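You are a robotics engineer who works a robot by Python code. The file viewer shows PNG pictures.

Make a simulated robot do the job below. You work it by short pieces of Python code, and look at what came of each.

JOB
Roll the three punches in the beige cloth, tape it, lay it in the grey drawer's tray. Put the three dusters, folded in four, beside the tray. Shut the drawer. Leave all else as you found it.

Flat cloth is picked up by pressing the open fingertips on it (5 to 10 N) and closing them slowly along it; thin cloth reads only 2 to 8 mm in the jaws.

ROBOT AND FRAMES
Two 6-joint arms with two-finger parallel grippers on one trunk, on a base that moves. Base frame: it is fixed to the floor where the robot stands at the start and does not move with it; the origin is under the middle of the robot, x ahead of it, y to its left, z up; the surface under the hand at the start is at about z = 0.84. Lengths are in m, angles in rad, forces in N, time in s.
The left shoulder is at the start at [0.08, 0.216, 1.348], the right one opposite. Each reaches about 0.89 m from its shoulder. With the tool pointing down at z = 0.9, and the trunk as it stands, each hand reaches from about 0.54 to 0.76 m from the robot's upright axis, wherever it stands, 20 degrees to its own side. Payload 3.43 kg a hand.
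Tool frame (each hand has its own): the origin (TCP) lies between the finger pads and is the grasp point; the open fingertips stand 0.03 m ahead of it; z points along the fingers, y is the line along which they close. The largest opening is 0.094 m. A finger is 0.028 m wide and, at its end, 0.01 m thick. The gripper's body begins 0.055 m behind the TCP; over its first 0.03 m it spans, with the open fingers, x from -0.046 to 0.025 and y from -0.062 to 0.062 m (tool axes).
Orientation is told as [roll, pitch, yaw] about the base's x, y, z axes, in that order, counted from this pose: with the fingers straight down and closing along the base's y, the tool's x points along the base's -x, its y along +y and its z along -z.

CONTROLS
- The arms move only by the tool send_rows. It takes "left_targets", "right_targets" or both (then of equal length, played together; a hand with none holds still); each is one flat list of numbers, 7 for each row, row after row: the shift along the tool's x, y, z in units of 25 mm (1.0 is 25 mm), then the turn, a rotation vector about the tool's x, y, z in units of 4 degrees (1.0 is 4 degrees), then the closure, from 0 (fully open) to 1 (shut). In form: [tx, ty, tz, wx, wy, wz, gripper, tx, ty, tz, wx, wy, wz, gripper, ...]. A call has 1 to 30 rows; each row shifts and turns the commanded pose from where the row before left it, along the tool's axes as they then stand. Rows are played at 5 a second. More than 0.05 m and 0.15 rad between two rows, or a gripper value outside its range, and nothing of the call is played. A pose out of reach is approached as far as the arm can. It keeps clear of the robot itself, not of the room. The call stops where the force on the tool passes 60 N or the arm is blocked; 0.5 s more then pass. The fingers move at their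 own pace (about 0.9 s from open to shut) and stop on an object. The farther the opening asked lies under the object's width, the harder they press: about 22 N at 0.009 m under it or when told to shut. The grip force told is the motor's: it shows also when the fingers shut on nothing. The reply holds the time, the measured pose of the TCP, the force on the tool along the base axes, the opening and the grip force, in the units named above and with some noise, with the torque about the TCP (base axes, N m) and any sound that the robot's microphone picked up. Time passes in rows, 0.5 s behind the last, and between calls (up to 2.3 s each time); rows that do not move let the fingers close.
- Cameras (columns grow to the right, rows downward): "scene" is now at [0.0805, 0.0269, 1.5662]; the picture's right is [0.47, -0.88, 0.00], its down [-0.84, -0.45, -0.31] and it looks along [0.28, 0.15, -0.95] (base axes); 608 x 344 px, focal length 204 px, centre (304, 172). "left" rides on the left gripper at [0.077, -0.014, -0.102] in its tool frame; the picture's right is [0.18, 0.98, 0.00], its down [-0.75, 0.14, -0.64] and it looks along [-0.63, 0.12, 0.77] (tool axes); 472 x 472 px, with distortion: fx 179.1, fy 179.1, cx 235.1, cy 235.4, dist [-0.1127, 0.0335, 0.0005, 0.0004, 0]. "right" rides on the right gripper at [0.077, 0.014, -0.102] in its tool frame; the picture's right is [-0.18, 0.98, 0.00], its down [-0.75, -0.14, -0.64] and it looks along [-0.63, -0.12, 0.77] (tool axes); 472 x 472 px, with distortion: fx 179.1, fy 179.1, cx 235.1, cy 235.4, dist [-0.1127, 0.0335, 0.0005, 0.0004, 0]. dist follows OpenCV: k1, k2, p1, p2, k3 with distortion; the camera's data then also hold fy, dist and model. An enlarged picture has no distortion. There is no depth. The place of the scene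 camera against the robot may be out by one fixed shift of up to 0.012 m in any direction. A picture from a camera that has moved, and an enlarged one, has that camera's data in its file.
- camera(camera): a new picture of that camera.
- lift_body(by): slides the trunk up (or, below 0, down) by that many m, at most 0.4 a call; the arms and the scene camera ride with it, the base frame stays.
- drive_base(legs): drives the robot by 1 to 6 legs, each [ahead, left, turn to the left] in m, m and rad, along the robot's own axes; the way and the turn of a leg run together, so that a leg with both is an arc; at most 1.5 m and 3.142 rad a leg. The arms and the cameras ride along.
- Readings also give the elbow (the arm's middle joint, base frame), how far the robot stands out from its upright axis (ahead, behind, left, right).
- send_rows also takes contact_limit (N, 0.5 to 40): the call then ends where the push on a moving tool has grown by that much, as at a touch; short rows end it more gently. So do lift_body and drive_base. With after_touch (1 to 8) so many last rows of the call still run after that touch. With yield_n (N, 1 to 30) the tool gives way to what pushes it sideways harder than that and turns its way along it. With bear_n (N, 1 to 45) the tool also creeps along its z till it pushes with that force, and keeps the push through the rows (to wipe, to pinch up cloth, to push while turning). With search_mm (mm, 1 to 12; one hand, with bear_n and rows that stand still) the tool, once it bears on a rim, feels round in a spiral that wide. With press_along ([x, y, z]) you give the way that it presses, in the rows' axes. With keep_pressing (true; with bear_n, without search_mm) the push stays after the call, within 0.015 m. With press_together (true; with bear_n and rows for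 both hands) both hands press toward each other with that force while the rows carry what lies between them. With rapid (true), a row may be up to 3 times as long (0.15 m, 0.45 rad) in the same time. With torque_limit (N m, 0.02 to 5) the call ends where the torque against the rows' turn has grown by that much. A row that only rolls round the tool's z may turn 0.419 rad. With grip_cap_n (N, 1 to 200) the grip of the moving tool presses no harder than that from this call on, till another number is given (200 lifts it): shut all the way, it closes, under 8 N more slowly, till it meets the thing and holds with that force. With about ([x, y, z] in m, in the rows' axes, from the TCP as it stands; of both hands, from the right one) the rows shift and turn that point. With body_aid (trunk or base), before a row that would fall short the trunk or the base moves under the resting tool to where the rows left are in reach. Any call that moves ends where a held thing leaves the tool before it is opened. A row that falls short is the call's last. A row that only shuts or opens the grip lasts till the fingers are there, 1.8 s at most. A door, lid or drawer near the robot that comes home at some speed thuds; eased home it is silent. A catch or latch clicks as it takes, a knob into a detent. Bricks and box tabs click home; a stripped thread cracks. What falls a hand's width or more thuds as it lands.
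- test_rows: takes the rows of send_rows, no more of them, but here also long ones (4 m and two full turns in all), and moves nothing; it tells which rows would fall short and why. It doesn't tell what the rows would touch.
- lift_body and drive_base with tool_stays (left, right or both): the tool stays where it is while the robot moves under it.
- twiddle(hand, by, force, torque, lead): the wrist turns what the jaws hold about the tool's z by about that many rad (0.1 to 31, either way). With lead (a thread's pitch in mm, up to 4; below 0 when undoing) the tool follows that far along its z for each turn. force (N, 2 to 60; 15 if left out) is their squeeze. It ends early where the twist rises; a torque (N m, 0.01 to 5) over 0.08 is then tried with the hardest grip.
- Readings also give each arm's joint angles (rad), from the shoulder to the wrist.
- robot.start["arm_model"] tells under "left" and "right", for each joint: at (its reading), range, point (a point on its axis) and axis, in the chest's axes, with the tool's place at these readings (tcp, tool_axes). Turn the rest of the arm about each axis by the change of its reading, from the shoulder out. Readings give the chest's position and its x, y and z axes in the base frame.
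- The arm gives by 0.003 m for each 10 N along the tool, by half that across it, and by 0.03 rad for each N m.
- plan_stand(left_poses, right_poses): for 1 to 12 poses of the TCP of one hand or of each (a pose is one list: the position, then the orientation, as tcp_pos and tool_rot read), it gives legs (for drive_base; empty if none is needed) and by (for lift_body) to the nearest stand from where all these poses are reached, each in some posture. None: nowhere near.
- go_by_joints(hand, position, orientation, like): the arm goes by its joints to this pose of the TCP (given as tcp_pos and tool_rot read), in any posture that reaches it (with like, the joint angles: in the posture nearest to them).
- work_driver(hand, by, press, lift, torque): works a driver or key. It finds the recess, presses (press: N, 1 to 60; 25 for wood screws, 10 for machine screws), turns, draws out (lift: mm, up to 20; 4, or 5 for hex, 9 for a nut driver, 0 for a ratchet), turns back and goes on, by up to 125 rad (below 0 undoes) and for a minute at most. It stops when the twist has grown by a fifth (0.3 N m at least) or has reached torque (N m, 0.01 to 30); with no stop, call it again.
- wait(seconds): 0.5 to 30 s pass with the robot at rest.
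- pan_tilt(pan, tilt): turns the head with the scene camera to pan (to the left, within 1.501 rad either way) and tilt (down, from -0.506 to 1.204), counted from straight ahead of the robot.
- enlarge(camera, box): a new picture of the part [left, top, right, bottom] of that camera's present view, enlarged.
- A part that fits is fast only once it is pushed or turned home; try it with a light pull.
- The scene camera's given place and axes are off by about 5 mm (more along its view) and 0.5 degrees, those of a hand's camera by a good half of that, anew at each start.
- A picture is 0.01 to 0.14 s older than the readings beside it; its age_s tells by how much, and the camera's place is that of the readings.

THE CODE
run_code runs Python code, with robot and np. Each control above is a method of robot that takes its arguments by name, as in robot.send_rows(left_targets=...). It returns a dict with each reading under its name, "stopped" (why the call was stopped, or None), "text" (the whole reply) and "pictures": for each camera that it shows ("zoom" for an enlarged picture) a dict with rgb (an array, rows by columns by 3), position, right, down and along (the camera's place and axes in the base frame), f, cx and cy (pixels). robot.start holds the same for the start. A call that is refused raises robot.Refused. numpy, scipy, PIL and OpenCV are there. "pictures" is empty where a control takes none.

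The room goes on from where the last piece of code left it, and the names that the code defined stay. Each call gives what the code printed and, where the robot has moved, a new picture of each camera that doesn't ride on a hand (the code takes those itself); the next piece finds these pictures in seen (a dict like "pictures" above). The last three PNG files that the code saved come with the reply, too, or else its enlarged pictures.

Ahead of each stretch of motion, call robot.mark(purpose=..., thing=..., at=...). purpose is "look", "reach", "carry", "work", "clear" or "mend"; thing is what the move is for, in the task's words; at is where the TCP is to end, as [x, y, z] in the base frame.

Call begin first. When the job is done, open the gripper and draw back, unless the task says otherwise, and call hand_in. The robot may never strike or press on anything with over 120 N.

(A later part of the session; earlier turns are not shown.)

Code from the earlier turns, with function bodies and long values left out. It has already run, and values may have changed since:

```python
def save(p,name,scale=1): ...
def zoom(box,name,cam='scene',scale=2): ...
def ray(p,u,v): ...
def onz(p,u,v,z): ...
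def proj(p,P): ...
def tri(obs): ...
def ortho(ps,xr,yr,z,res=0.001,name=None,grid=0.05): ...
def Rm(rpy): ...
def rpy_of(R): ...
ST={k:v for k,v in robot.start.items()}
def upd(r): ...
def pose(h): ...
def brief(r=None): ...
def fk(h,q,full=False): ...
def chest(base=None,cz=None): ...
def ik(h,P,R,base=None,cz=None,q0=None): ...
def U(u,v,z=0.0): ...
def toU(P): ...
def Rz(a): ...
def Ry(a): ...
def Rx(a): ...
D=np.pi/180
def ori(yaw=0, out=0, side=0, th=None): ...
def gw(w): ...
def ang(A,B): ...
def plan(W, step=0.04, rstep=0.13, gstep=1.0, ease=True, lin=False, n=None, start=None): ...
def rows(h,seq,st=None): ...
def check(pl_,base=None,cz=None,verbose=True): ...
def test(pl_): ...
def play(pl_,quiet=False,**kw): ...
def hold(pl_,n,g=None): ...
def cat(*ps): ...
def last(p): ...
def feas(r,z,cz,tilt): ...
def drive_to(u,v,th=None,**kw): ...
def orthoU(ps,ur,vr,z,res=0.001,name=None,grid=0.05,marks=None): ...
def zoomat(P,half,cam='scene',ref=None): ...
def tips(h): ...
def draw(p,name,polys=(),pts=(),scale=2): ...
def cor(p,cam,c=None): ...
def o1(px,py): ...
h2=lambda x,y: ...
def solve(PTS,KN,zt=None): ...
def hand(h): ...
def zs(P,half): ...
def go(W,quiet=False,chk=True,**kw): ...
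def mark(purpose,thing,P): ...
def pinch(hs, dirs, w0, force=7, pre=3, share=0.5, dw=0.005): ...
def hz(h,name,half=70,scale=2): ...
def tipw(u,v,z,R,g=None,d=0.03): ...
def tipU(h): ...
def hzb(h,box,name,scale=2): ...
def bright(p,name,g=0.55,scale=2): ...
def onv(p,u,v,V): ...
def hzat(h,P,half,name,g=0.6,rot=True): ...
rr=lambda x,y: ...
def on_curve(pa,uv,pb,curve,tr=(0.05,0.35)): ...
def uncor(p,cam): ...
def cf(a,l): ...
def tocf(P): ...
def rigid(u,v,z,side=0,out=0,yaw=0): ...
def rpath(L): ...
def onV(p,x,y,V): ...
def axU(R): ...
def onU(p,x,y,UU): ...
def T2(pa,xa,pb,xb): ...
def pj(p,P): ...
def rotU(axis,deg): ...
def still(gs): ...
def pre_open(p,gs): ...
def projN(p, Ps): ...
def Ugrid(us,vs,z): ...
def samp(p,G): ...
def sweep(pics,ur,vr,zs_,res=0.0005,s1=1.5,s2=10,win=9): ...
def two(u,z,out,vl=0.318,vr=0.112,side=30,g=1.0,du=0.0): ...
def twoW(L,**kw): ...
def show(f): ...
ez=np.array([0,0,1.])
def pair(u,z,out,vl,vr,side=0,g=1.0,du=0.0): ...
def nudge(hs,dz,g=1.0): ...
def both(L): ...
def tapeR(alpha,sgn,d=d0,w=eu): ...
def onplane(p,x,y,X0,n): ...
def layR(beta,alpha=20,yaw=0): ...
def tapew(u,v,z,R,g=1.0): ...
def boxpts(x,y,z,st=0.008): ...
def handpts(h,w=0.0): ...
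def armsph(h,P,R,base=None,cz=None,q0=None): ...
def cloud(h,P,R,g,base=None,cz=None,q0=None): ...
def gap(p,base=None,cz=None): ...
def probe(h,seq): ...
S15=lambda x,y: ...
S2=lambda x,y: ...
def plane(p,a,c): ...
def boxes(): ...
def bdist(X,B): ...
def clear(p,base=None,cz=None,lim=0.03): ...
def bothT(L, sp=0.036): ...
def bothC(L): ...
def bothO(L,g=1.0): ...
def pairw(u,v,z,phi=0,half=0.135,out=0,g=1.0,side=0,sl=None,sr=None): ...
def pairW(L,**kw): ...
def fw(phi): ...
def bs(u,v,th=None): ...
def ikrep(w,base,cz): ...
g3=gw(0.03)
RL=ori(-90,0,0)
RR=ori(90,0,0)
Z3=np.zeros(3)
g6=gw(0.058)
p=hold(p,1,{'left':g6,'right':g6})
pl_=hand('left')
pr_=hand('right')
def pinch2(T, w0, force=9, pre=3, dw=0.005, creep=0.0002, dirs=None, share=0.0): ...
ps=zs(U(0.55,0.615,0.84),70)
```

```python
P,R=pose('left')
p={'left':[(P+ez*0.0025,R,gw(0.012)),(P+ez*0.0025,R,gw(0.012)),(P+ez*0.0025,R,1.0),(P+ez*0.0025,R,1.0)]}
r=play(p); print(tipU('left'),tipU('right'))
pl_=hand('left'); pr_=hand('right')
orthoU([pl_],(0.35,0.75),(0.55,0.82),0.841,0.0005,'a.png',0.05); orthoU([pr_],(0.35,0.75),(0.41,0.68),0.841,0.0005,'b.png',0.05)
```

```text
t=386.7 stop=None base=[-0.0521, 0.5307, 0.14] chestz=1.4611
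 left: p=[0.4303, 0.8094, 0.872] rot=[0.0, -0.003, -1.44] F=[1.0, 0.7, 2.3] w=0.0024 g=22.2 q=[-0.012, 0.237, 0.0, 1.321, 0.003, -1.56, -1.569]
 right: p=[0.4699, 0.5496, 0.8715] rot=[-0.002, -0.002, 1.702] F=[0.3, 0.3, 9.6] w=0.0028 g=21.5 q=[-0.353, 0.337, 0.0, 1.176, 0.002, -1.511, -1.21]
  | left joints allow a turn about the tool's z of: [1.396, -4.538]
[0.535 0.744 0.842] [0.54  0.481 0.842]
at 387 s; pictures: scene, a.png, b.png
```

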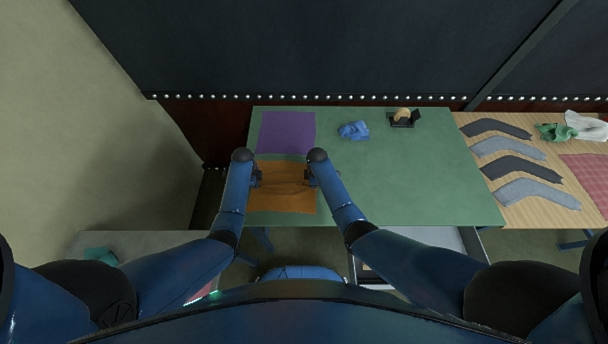

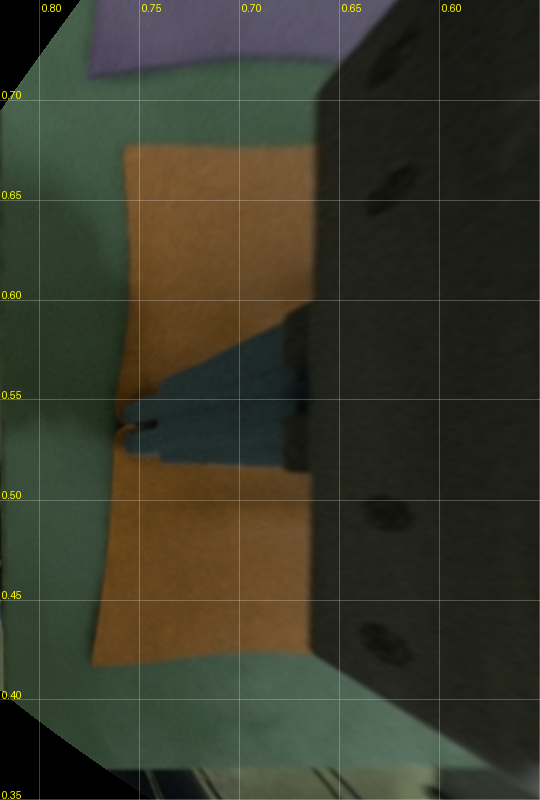

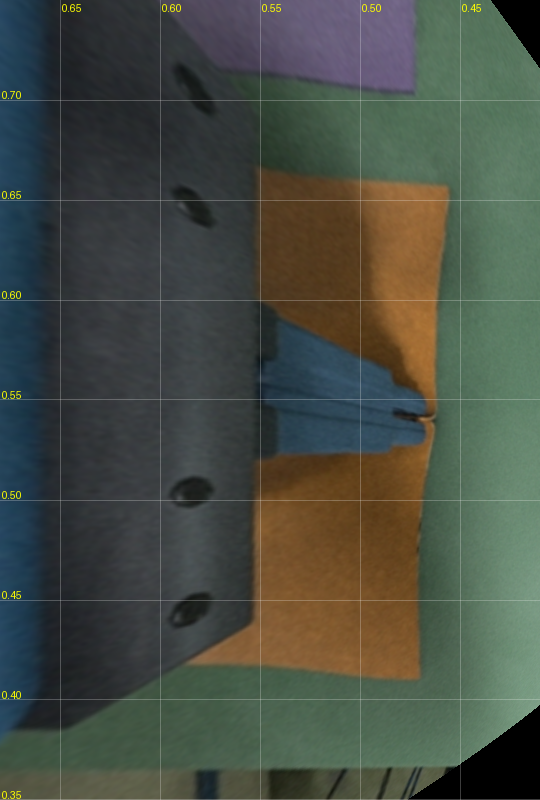

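```python
g5=gw(0.05)
Pl,Rl_=pose('left'); Pr,Rr_=pose('right')
p={'left':[tipw(0.536,0.743,0.846,RL,1.0),tipw(0.544,0.743,0.847,RL,g5),tipw(0.544,0.743,0.847,RL,g5)],'right':[tipw(0.540,0.481,0.846,RR,1.0),tipw(0.534,0.481,0.847,RR,g5),tipw(0.534,0.481,0.847,RR,g5)]}
mark('mend','orange duster: grip its true middle',p['right'][-1][0]); r=play(p); print(tipU('left'),tipU('right'))
pl_=hand('left'); pr_=hand('right')
orthoU([pl_],(0.35,0.75),(0.55,0.82),0.841,0.0005,'a.png',0.05); orthoU([pr_],(0.35,0.75),(0.41,0.68),0.841,0.0005,'b.png',0.05)
zl=hzat('left',U(0.54,0.745,0.845),90,'c.png',0.6)
```

```text
t=388.7 stop=None base=[-0.0521, 0.5307, 0.14] chestz=1.4611
 left: p=[0.4388, 0.8102, 0.8755] rot=[0.0, 0.002, -1.433] F=[1.9, 0.8, -1.8] w=0.0504 g=0.1 q=[-0.016, 0.258, 0.0, 1.302, -0.002, -1.562, -1.557]
 right: p=[0.4639, 0.547, 0.8718] rot=[0.004, -0.002, 1.709] F=[0.7, -1.5, 2.3] w=0.05 g=0.2 q=[-0.354, 0.316, 0.0, 1.21, 0.003, -1.529, -1.215]
  | left joints allow a turn about the tool's z of: [1.396, -4.538]
  | right joints allow a turn about the tool's z of: [4.189, -1.745]
[0.544 0.744 0.846] [0.533 0.48  0.842]
at 389 s; pictures: scene, a.png, b.png, c.png
```

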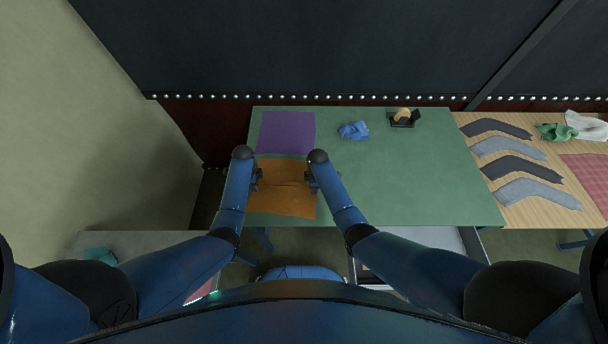

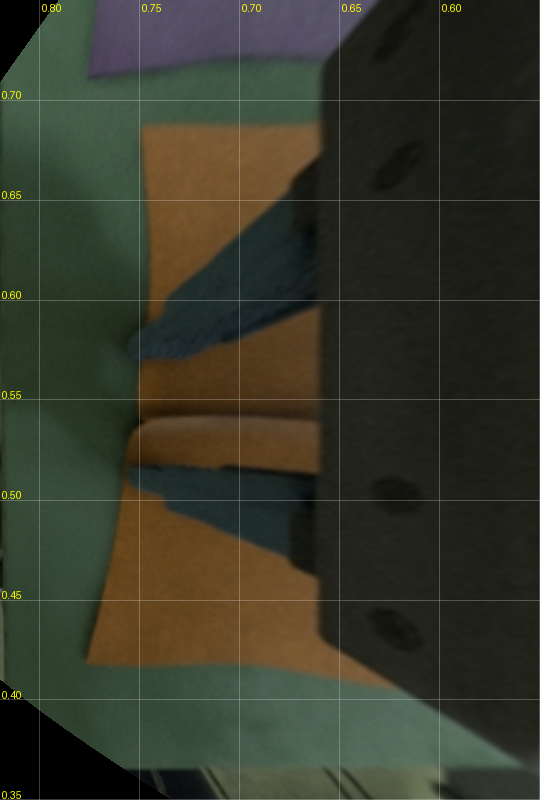

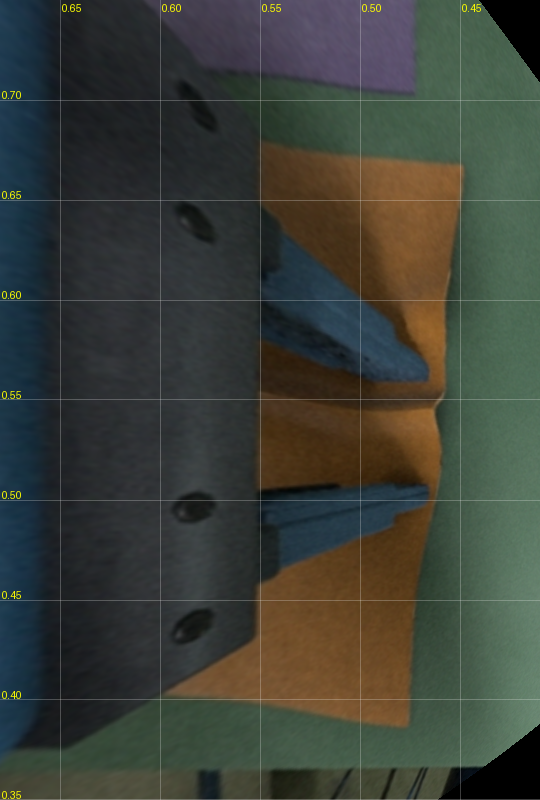

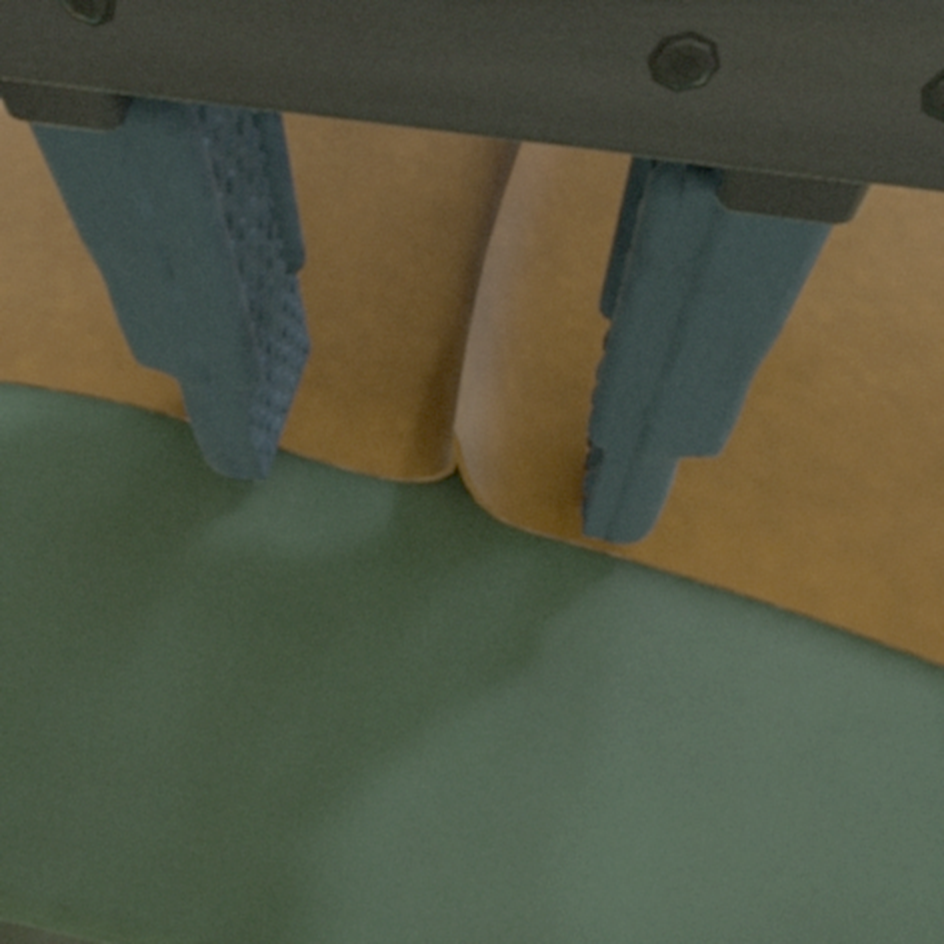

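```python
def pinch3(T,w0,force=7,pre=3,dw=0.008,dirs=None,share=0.0,wend=0.012):
    # close under pressure to wend, then unload and shut
    n=max(1,int(round((w0-wend)/dw))); ws=np.linspace(w0,wend,n+1)[1:]; p={}
    for h,(P,R) in T.items():
        d=np.zeros(3) if dirs is None else np.array(dirs[h])
        s=[(P,R,gw(w0))]*pre
        s+=[(P+d*(w0-w)*share,R,gw(w)) for w in ws]
        s+=[s[-1]]
        p[h]=s
    r=play(p,quiet=True,bear_n=force); print('pressed',[(ST[h+'_force'][2],ST[h+'_width']) for h in T],r['stopped'])
    p={}
    for h in T:
        P,R=pose(h); d=np.zeros(3) if dirs is None else np.array(dirs[h]); dz=0.0003*max(0,ST[h+'_force'][2]-1.5)+0.0004
        p[h]=[(P+ez*dz,R,gw(wend)),(P+ez*dz+d*(wend-0.003)*share,R,1.0),(P+ez*dz+d*(wend-0.003)*share,R,1.0)]
    return play(p)
Q=rotU('z',-4.8); RLq=Q@RL; RRq=Q@RR; g6=gw(0.062)
p={'left':[tipw(0.547,0.739,0.848,RLq,g5),tipw(0.551,0.734,0.848,RLq,g6),tipw(0.551,0.734,0.848,RLq,g6),tipw(0.551,0.734,0.8445,RLq,g6)],
   'right':[tipw(0.533,0.48,0.848,RR,g5),tipw(0.529,0.48,0.848,RRq,g6),tipw(0.529,0.48,0.848,RRq,g6),tipw(0.529,0.48,0.8445,RRq,g6)]}
play(p,quiet=True); print(tipU('left'),tipU('right'))
r=pinch3({h:pose(h) for h in('left','right')},0.062,force=8); print(tipU('left'),tipU('right'))
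pl_=hand('left'); pr_=hand('right')
orthoU([pl_],(0.35,0.75),(0.55,0.82),0.841,0.0005,'a.png',0.05); orthoU([pr_],(0.35,0.75),(0.41,0.68),0.841,0.0005,'b.png',0.05)
ps=zs(U(0.55,0.615,0.84),70); save(ps,'c.png',1.5)
```

```text
[0.551 0.734 0.844] [0.528 0.48  0.844]
pressed [(9.1, 0.012), (6.0, 0.0108)] None
t=400.6 stop=None base=[-0.0521, 0.5307, 0.14] chestz=1.4611
 left: p=[0.4484, 0.8013, 0.872] rot=[0.004, 0.004, -1.517] F=[1.1, 1.9, 4.6] w=0.0032 g=4.6 q=[-0.037, 0.284, 0.0, 1.253, -0.003, -1.536, -1.62]
 right: p=[0.4593, 0.5473, 0.8716] rot=[-0.007, 0.002, 1.62] F=[-0.2, -0.4, 3.2] w=0.004 g=5.5 q=[-0.363, 0.298, 0.0, 1.234, -0.005, -1.527, -1.117]
  | left joints allow a turn about the tool's z of: [1.396, -4.538]
  | right joints allow a turn about the tool's z of: [4.014, -1.745]
[0.552 0.734 0.842] [0.529 0.48  0.842]
at 401 s; pictures: scene, a.png, b.png, c.png
```

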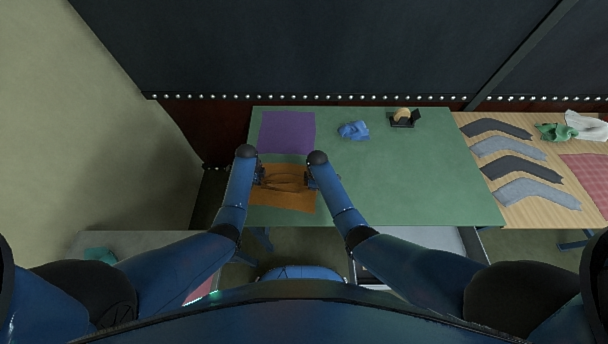

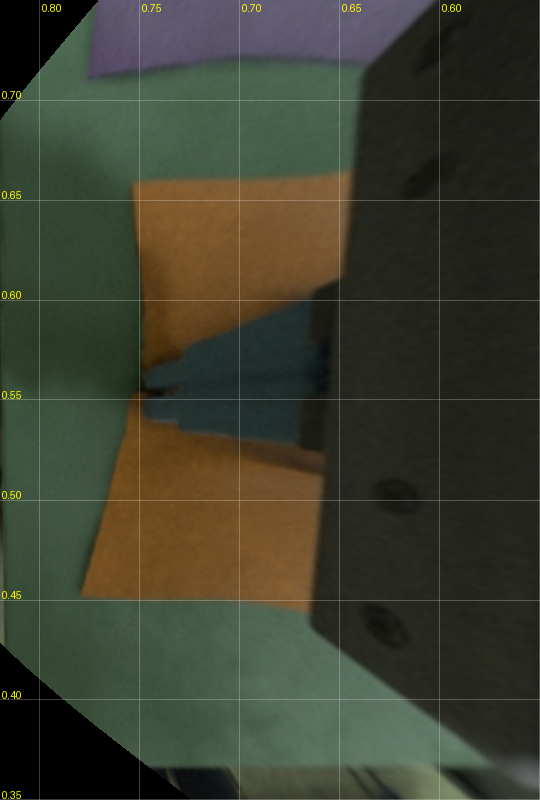

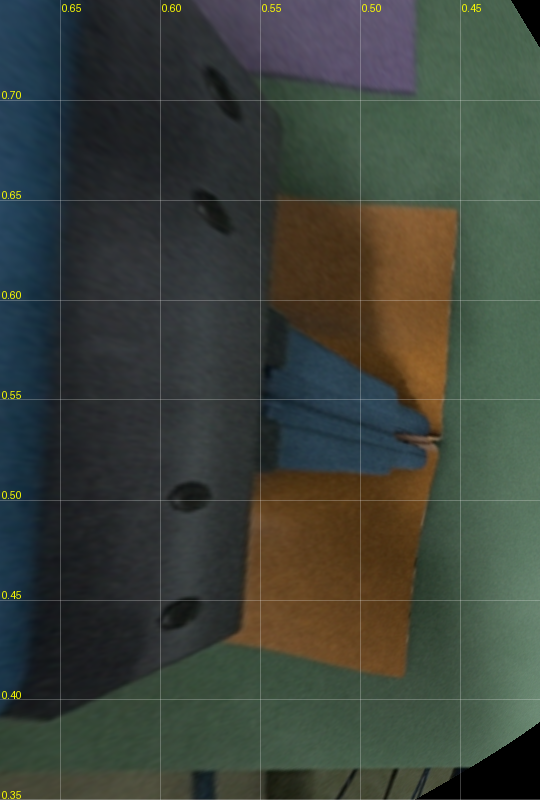

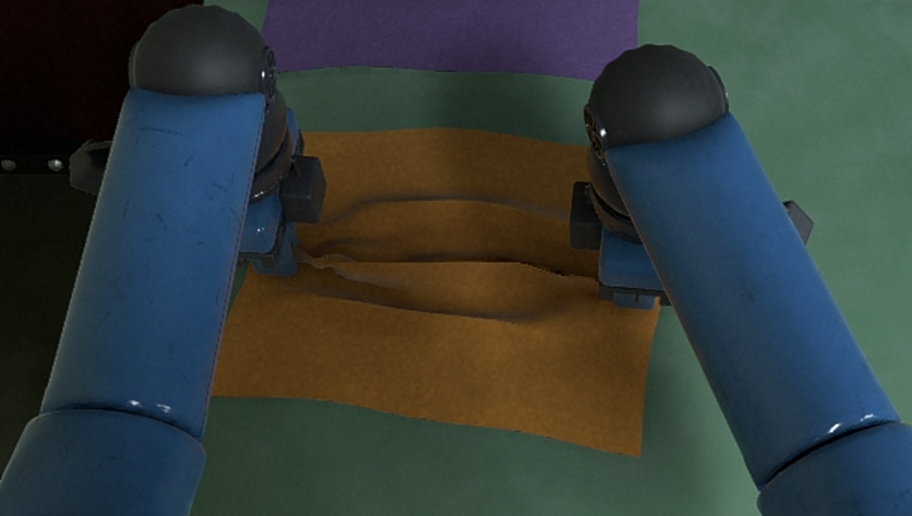

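```python
r=robot.camera(camera='scene'); print({k:r[k] for k in r if 'width' in k or 'gripper' in k or k=='t'})
zl=hzat('left',U(0.55,0.735,0.855),70,'b.png',0.6); zr=hzat('right',U(0.53,0.477,0.855),70,'c.png',0.6)
```

```text
{}
at 401 s; pictures: b.png, c.png
```

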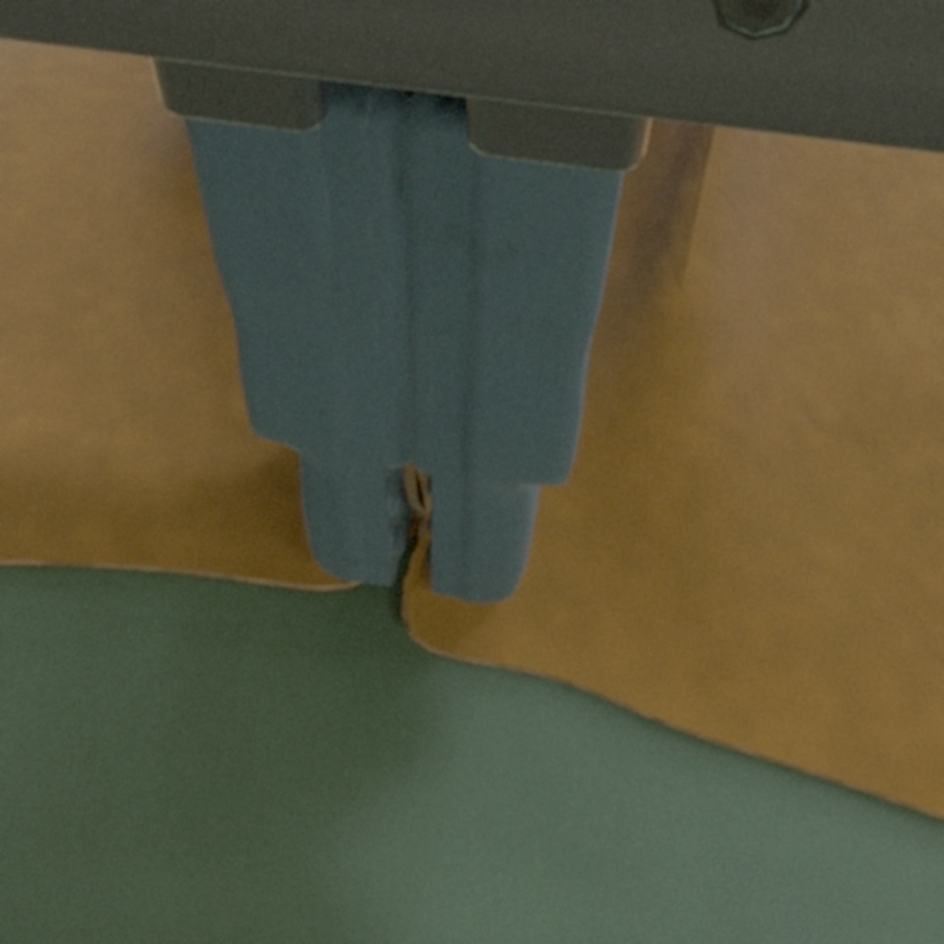

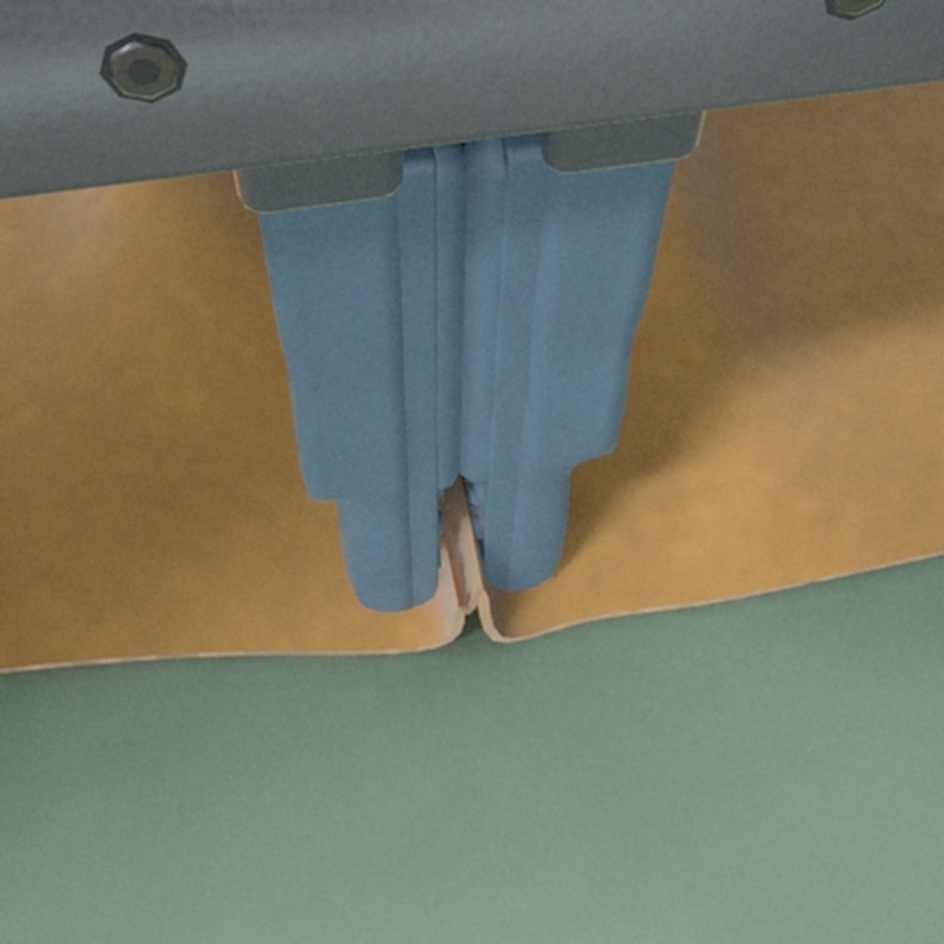

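```python
p=cat(nudge(['left','right'],0.004,gw(0.013)),nudge(['left','right'],0.004,1.0)); p=hold(p,1)
r=play(p,quiet=True); print([(ST[h+'_width'],ST[h+'_gripper_force']) for h in('left','right')],tipU('left'),tipU('right'))
a,b_=tipU('left'),tipU('right'); HALF=np.linalg.norm(a-b_)/2; Cm=(a+b_)/2; print(HALF,Cm)
C=np.array([0.555,0.47]); ph=50
W=pairW([(Cm[0],Cm[1],0.90,-4,HALF+0.002,3),(0.56,0.595,0.975,8,HALF+0.004,10),(0.59,0.56,0.99,30,HALF+0.004,12)])
p=plan(W,step=0.035); check(p); o=gap(p); t=test(p)
if min(ST['left_width'],ST['right_width'])>0.0012 and 'every row' in t['text']:
    mark('work','orange duster: first fold',p['right'][-1][0]); r=play(p); print(tipU('left'),tipU('right'))
    ps=zs(U(0.59,0.56,0.92),70); save(ps,'a.png',1.5)
    pl_=hand('left'); pr_=hand('right')
    q=dict(pl_); q['rgb']=np.rot90(np.asarray(pl_['rgb']),2); bright(q,'b.png',0.7)
    q=dict(pr_); q['rgb']=np.rot90(np.asarray(pr_['rgb']),2); bright(q,'c.png',0.7)
```

```text
[(0.006, 22.0), (0.0036, 21.7)] [0.552 0.734 0.844] [0.528 0.48  0.843]
0.1272283440022957 [0.54  0.607 0.844]
left 9 rows; worst 0.0 qmin [-0.26  0.16  0.    1.34 -0.15 -1.88 -1.62] qmax [-0.03  0.27  0.    1.87  0.   -1.6  -0.85] elbow zmin 1.11
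right 9 rows; worst 0.0 qmin [-0.36  0.26  0.    1.32 -0.03 -1.76 -1.88] qmax [-0.2   0.51  0.    1.61  0.07 -1.58 -1.12] elbow zmin 1.12
gap hand-hand 0.163 hand-arm 0.169 arm-arm 0.154 | lowest L 0.861 R 0.861 rows [0 0 8 0 0]
every row is in reach
t=404.0 stop=None base=[-0.0521, 0.5307, 0.14] chestz=1.4611
 left: p=[0.4224, 0.7343, 1.0192] rot=[0.213, -0.002, -0.918] F=[1.5, -0.1, -0.5] w=0.0056 g=21.8 q=[-0.257, 0.157, 0.0, 1.883, -0.154, -1.881, -0.86]
 right: p=[0.5852, 0.5263, 1.0186] rot=[-0.206, 0.003, 2.229] F=[-2.0, -0.9, -0.6] w=0.0036 g=21.9 q=[-0.197, 0.51, 0.0, 1.354, 0.063, -1.667, -1.878]
  | left joints allow a turn about the tool's z of: [2.094, -3.84]
  | right joints allow a turn about the tool's z of: [4.887, -1.047]
[0.523 0.674 0.99 ] [0.656 0.446 0.989]
at 405 s; pictures: scene, a.png, b.png, c.png
```

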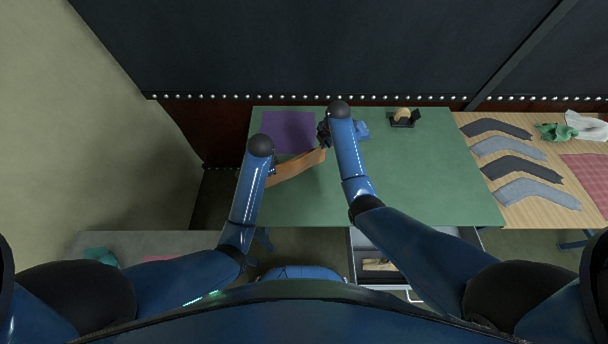

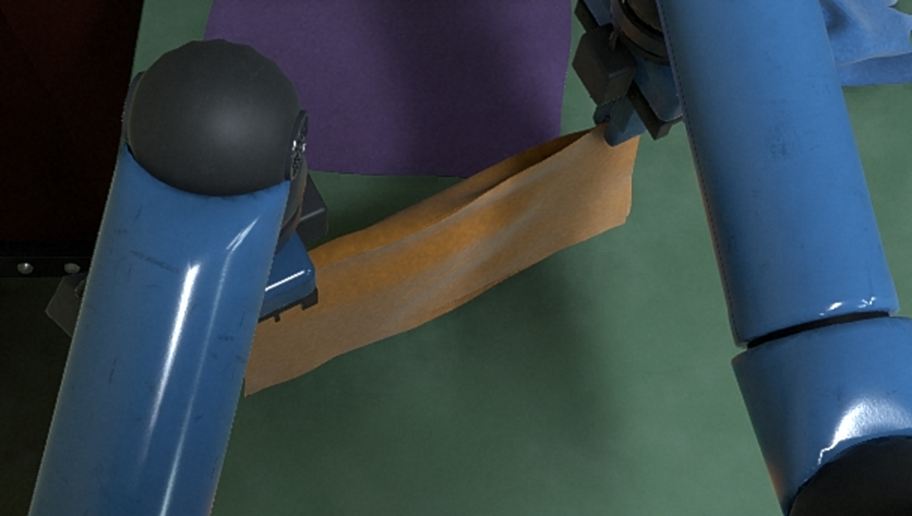

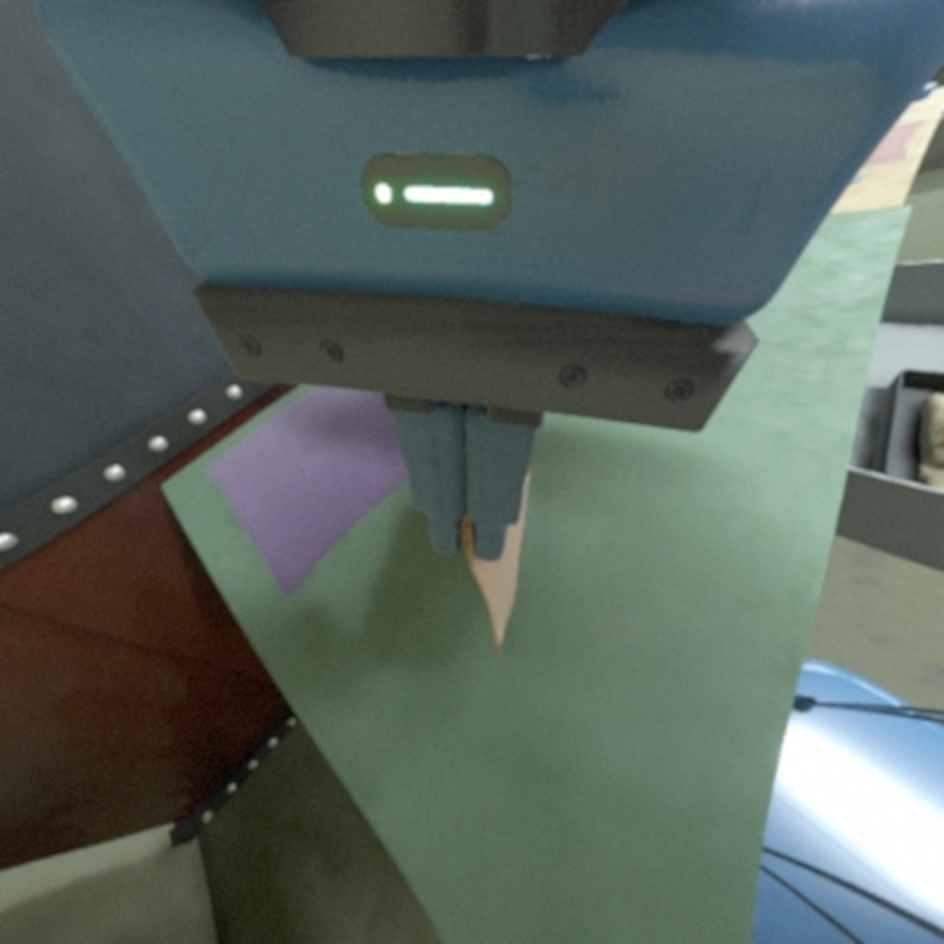

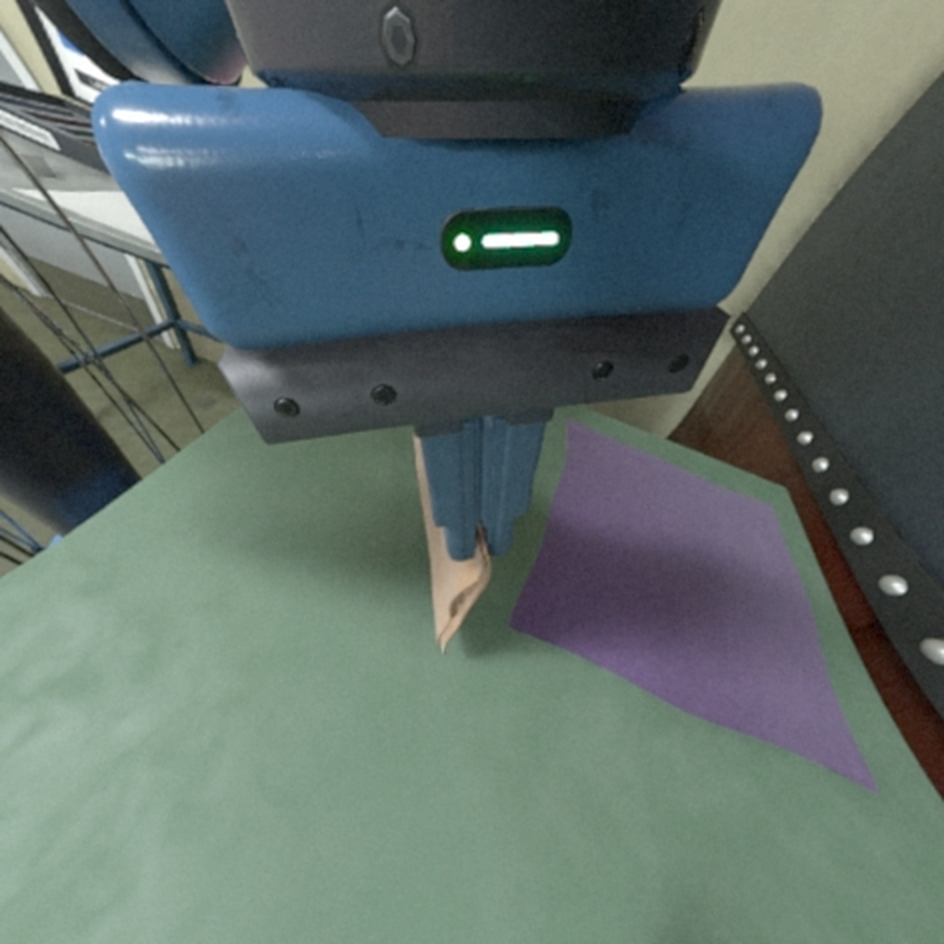

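```python
b=toU([*ST['robot x, y, heading'][:2],0])
def relseq(L,half=0.066):
    return pairW([(b[0]+a,b[1],z,0,half,o) for a,z,o in L])
for L in ([(0.50,1.0,12),(0.48,1.13,32),(0.44,1.12,34),(0.44,0.97,14),(0.36,0.90,10),(0.29,0.83,8),(0.36,0.77,8),(0.43,0.695,12)],):
    W=relseq(L); check(W); 
    r=robot.test_rows(left_targets=rows('left',W['left']),right_targets=rows('right',W['right'])); print(r['text'][:900])
    base=ST['robot x, y, heading']
    for i in range(len(L)): print(L[i],ikrep({h:W[h][i] for h in W},base,None))
    o=gap(W)
```

```text
left 8 rows; worst 0.0 qmin [-0.7  -0.33  0.    0.99 -0.33 -1.94 -1.24] qmax [-0.39  0.19  0.    2.42 -0.08 -0.91 -0.87] elbow zmin 1.097
right 8 rows; worst 0.0 qmin [-0.7  -0.34  0.    1.   -0.33 -1.94 -1.24] qmax [-0.38  0.18  0.    2.43 -0.08 -0.91 -0.86] elbow zmin 1.097
every row is in reach
(0.5, 1.0, 12)  l: e=0.000 q=[-0.39, 0.19, 1.88, -0.08, -1.87, -1.22] r: e=0.000 q=[-0.38, 0.18, 1.88, -0.08, -1.87, -1.22]
(0.48, 1.13, 32)  l: e=0.000 q=[-0.5, 0.13, 2.32, -0.27, -1.94, -1.24] r: e=0.000 q=[-0.49, 0.13, 2.33, -0.27, -1.94, -1.24]
(0.44, 1.12, 34)  l: e=0.000 q=[-0.58, 0.0, 2.42, -0.33, -1.9, -1.18] r: e=0.000 q=[-0.58, -0.0, 2.43, -0.33, -1.9, -1.18]
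(0.44, 0.97, 14)  l: e=0.000 q=[-0.46, -0.0, 2.01, -0.11, -1.78, -1.15] r: e=0.000 q=[-0.45, -0.01, 2.01, -0.11, -1.78, -1.15]
(0.36, 0.9, 10)  l: e=0.000 q=[-0.56, -0.2, 1.99, -0.09, -1.64, -1.03] r: e=0.000 q=[-0.55, -0.2, 1.99, -0.09, -1.64, -1.02]
(0.29, 0.83, 8)  l: e=0.000 q=[-0.7, -0.33, 1.88, -0.09, -1.44, -0.87] r: e=0.000 q=[-0.7, -0.34, 1.89, -0.09, -1.44, -0.86]
(0.36, 0.77, 8)  l: e=0.000 q=[-0.55, -0.14, 1.53, -0.08, -1.27, -1.01] r: e=0.000 q=[-0.54, -0.15, 1.54, -0.08, -1.27, -1.01]
(0.43, 0.695, 12)  l: e=0.000 q=[-0.47, 0.1, 0.99, -0.12, -0.91, -1.05] r: e=0.000 q=[-0.46, 0.09, 1.0, -0.12, -0.91, -1.05]
gap hand-hand 0.040 hand-arm 0.048 arm-arm 0.032 | lowest L 0.693 R 0.693 rows [1 3 5 7 7]
at 405 s; pictures: scene
```

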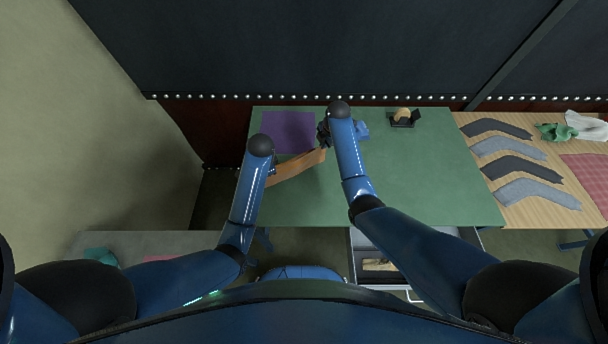

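```python
C=np.array([0.567,0.455]); ph=50; f=fw(ph); H_=HALF+0.004
L=[(*(C+0.10*f),0.968,ph,H_,13),(*(C+0.07*f),0.932,ph,H_,15),(*(C+0.015*f),0.882,ph,H_,21),(*(C-0.02*f),0.858,ph,H_,26),(*(C-0.038*f),0.852,ph,H_,28)]
p=plan(pairW(L),step=0.028); check(p); o=gap(p); t=test(p)
if 'every row' in t['text'] and o[:,:3].min()>0.01:
    mark('work','orange duster: first fold',p['right'][-1][0]); r=play(p); print(tipU('left'),tipU('right'))
    ps=zs(U(*C,0.85),75); save(ps,'a.png',1.5)
    pl_=hand('left'); pr_=hand('right')
    q=dict(pl_); q['rgb']=np.rot90(np.asarray(pl_['rgb']),2); bright(q,'b.png',0.7)
    q=dict(pr_); q['rgb']=np.rot90(np.asarray(pr_['rgb']),2); bright(q,'c.png',0.7)
```

```text
left 11 rows; worst 0.0 qmin [-0.88  0.17  0.    1.32 -0.48 -1.88 -0.76] qmax [-0.29  0.24  0.    1.84 -0.17 -1.6   0.18] elbow zmin 1.11
right 11 rows; worst 0.0 qmin [-0.18  0.37  0.    0.77  0.08 -1.61 -2.68] qmax [ 0.13  0.79  0.    1.22  0.44 -1.2  -1.96] elbow zmin 1.137
gap hand-hand 0.168 hand-arm 0.134 arm-arm 0.056 | lowest L 0.847 R 0.847 rows [ 3 10 10 10 10]
every row is in reach
t=407.8 stop=None base=[-0.0521, 0.5307, 0.14] chestz=1.4611
 left: p=[0.363, 0.5529, 0.8799] rot=[0.482, 0.0, -0.558] F=[2.5, 1.3, 1.7] w=0.0028 g=22.0 q=[-0.869, 0.199, 0.0, 1.326, -0.475, -1.609, 0.173]
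 right: p=[0.5831, 0.4141, 0.8787] rot=[-0.492, -0.004, 2.583] F=[-2.5, -0.7, -0.1] w=0.0036 g=22.2 q=[0.131, 0.367, 0.0, 1.079, 0.443, -1.203, -2.683]
  | left joints allow a turn about the tool's z of: [3.142, -2.793]
  | right joints allow a turn about the tool's z of: [5.585, -0.175]
[0.443 0.51  0.853] [0.643 0.343 0.852]
at 408 s; pictures: scene, a.png, b.png, c.png
```

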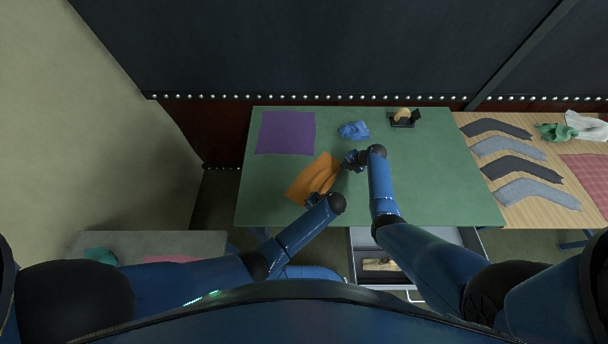

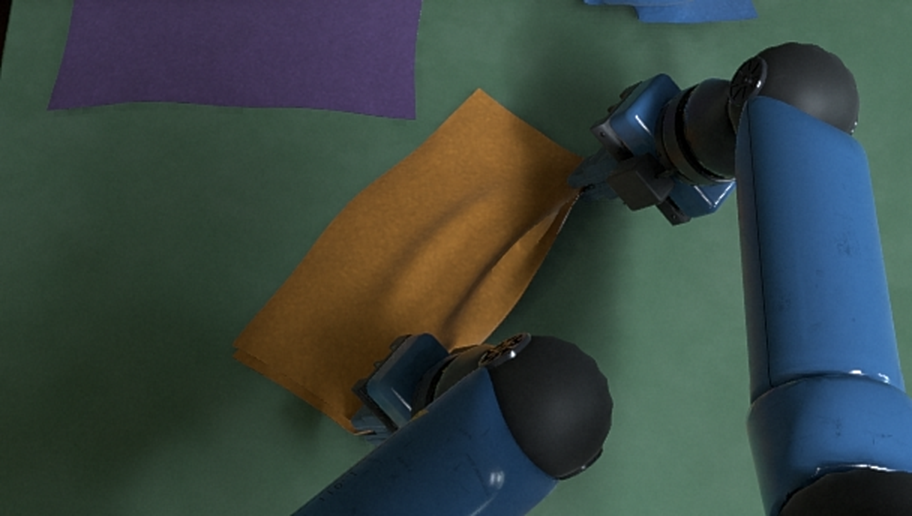

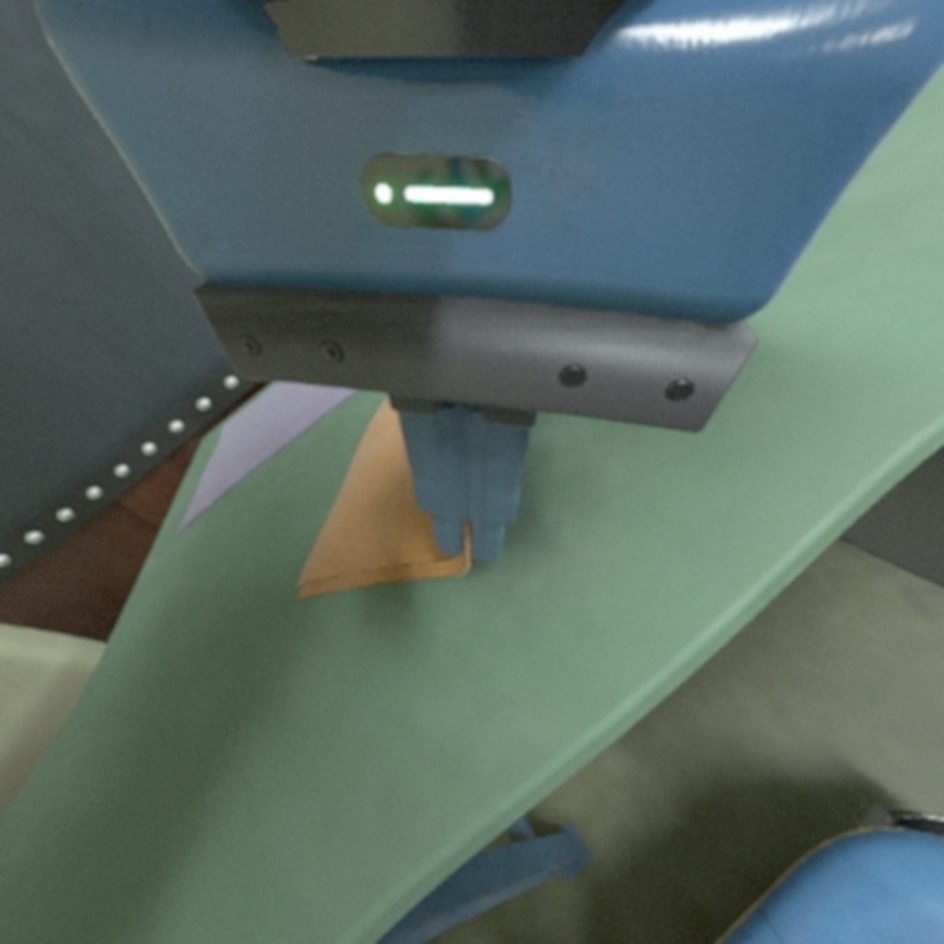

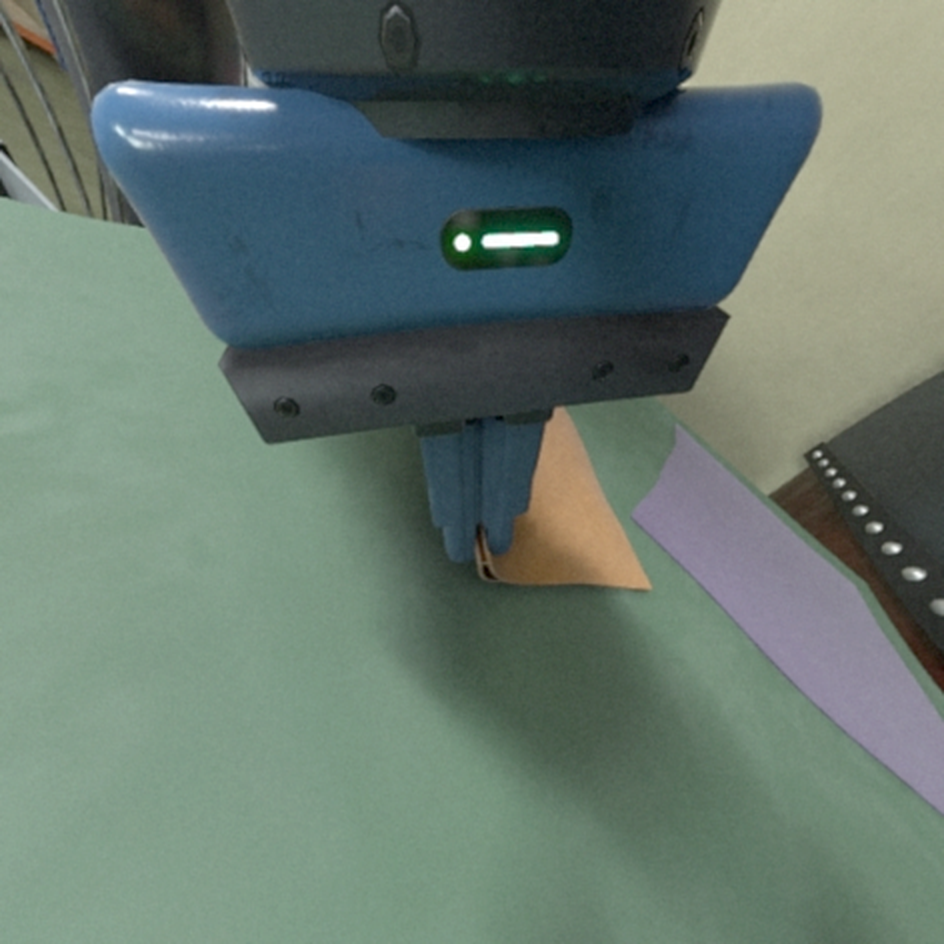

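```python
g1=gw(0.014); g2=gw(0.028)
W0=pairW([(*(C-0.042*f),0.852,ph,H_,28,g1)])
E=C+0.15*np.array([-np.sin(ph*D),np.cos(ph*D)]); print(E)
W1=pairW([(*(C-0.06*f),0.8505,ph,H_,20,g1),(*(C-0.09*f),0.850,ph,H_,12,g1),(*(C-0.10*f),0.862,ph,H_,10,g1)])
p1=plan(W1,step=0.014,start=last(W0))
W2=pairW([(0.495,0.40,0.90,38,0.12,8,g2),(0.47,0.49,0.91,0,0.085,3,g2),(*E,0.885,ph-90,0.067,0,g2)])
p2=plan(W2,step=0.04,rstep=0.14,start=last(p1))
p=cat(W0,p1,p2); check(p); o=gap(p); t=test(p)
if 'every row' in t['text'] and o[:,:3].min()>0.008:
    mark('clear','orange duster: let the fold go',p1['right'][-1][0]); play(cat(W0,p1),quiet=True)
    mark('reach','orange duster: short end',p['right'][-1][0]); r=play(p2); print(tipU('left'),tipU('right'))
    ps=zs(U(*C,0.85),75); save(ps,'a.png',1.5)
    pl_=hand('left'); pr_=hand('right')
    orthoU([pl_],(0.36,0.76),(0.30,0.70),0.842,0.0005,'b.png',0.05); orthoU([pr_],(0.36,0.76),(0.30,0.70),0.842,0.0005,'c.png',0.05)
```

```text
[0.452 0.551]
left 20 rows; worst 0.0 qmin [-0.88  0.11  0.    1.32 -0.48 -1.76 -1.92] qmax [-0.36  0.2   0.    1.69  0.   -1.61  0.19] elbow zmin 1.105
right 20 rows; worst 0.0 qmin [-0.53 -0.    0.    1.09 -0.02 -1.79 -2.69] qmax [ 0.14  0.37  0.    1.81  0.44 -1.21 -0.34] elbow zmin 1.099
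gap hand-hand 0.042 hand-arm 0.050 arm-arm 0.031 | lowest L 0.844 R 0.844 rows [19 19 19  0  0]
every row is in reach
t=413.0 stop=None base=[-0.0521, 0.5307, 0.14] chestz=1.4611
 left: p=[0.4095, 0.664, 0.9148] rot=[0.002, 0.0, -2.133] F=[-0.5, 2.1, -1.3] w=0.028 g=0.1 q=[-0.354, 0.183, 0.0, 1.531, 0.0, -1.71, -1.918]
 right: p=[0.3385, 0.5504, 0.9146] rot=[0.0, 0.005, 1.007] F=[0.0, -1.4, 0.1] w=0.0276 g=0.0 q=[-0.532, 0.012, 0.0, 1.74, -0.002, -1.756, -0.335]
  | left joints allow a turn about the tool's z of: [1.047, -4.887]
  | right joints allow a turn about the tool's z of: [3.316, -2.618]
[0.495 0.603 0.885] [0.409 0.5   0.885]
at 413 s; pictures: scene, a.png, b.png, c.png
```

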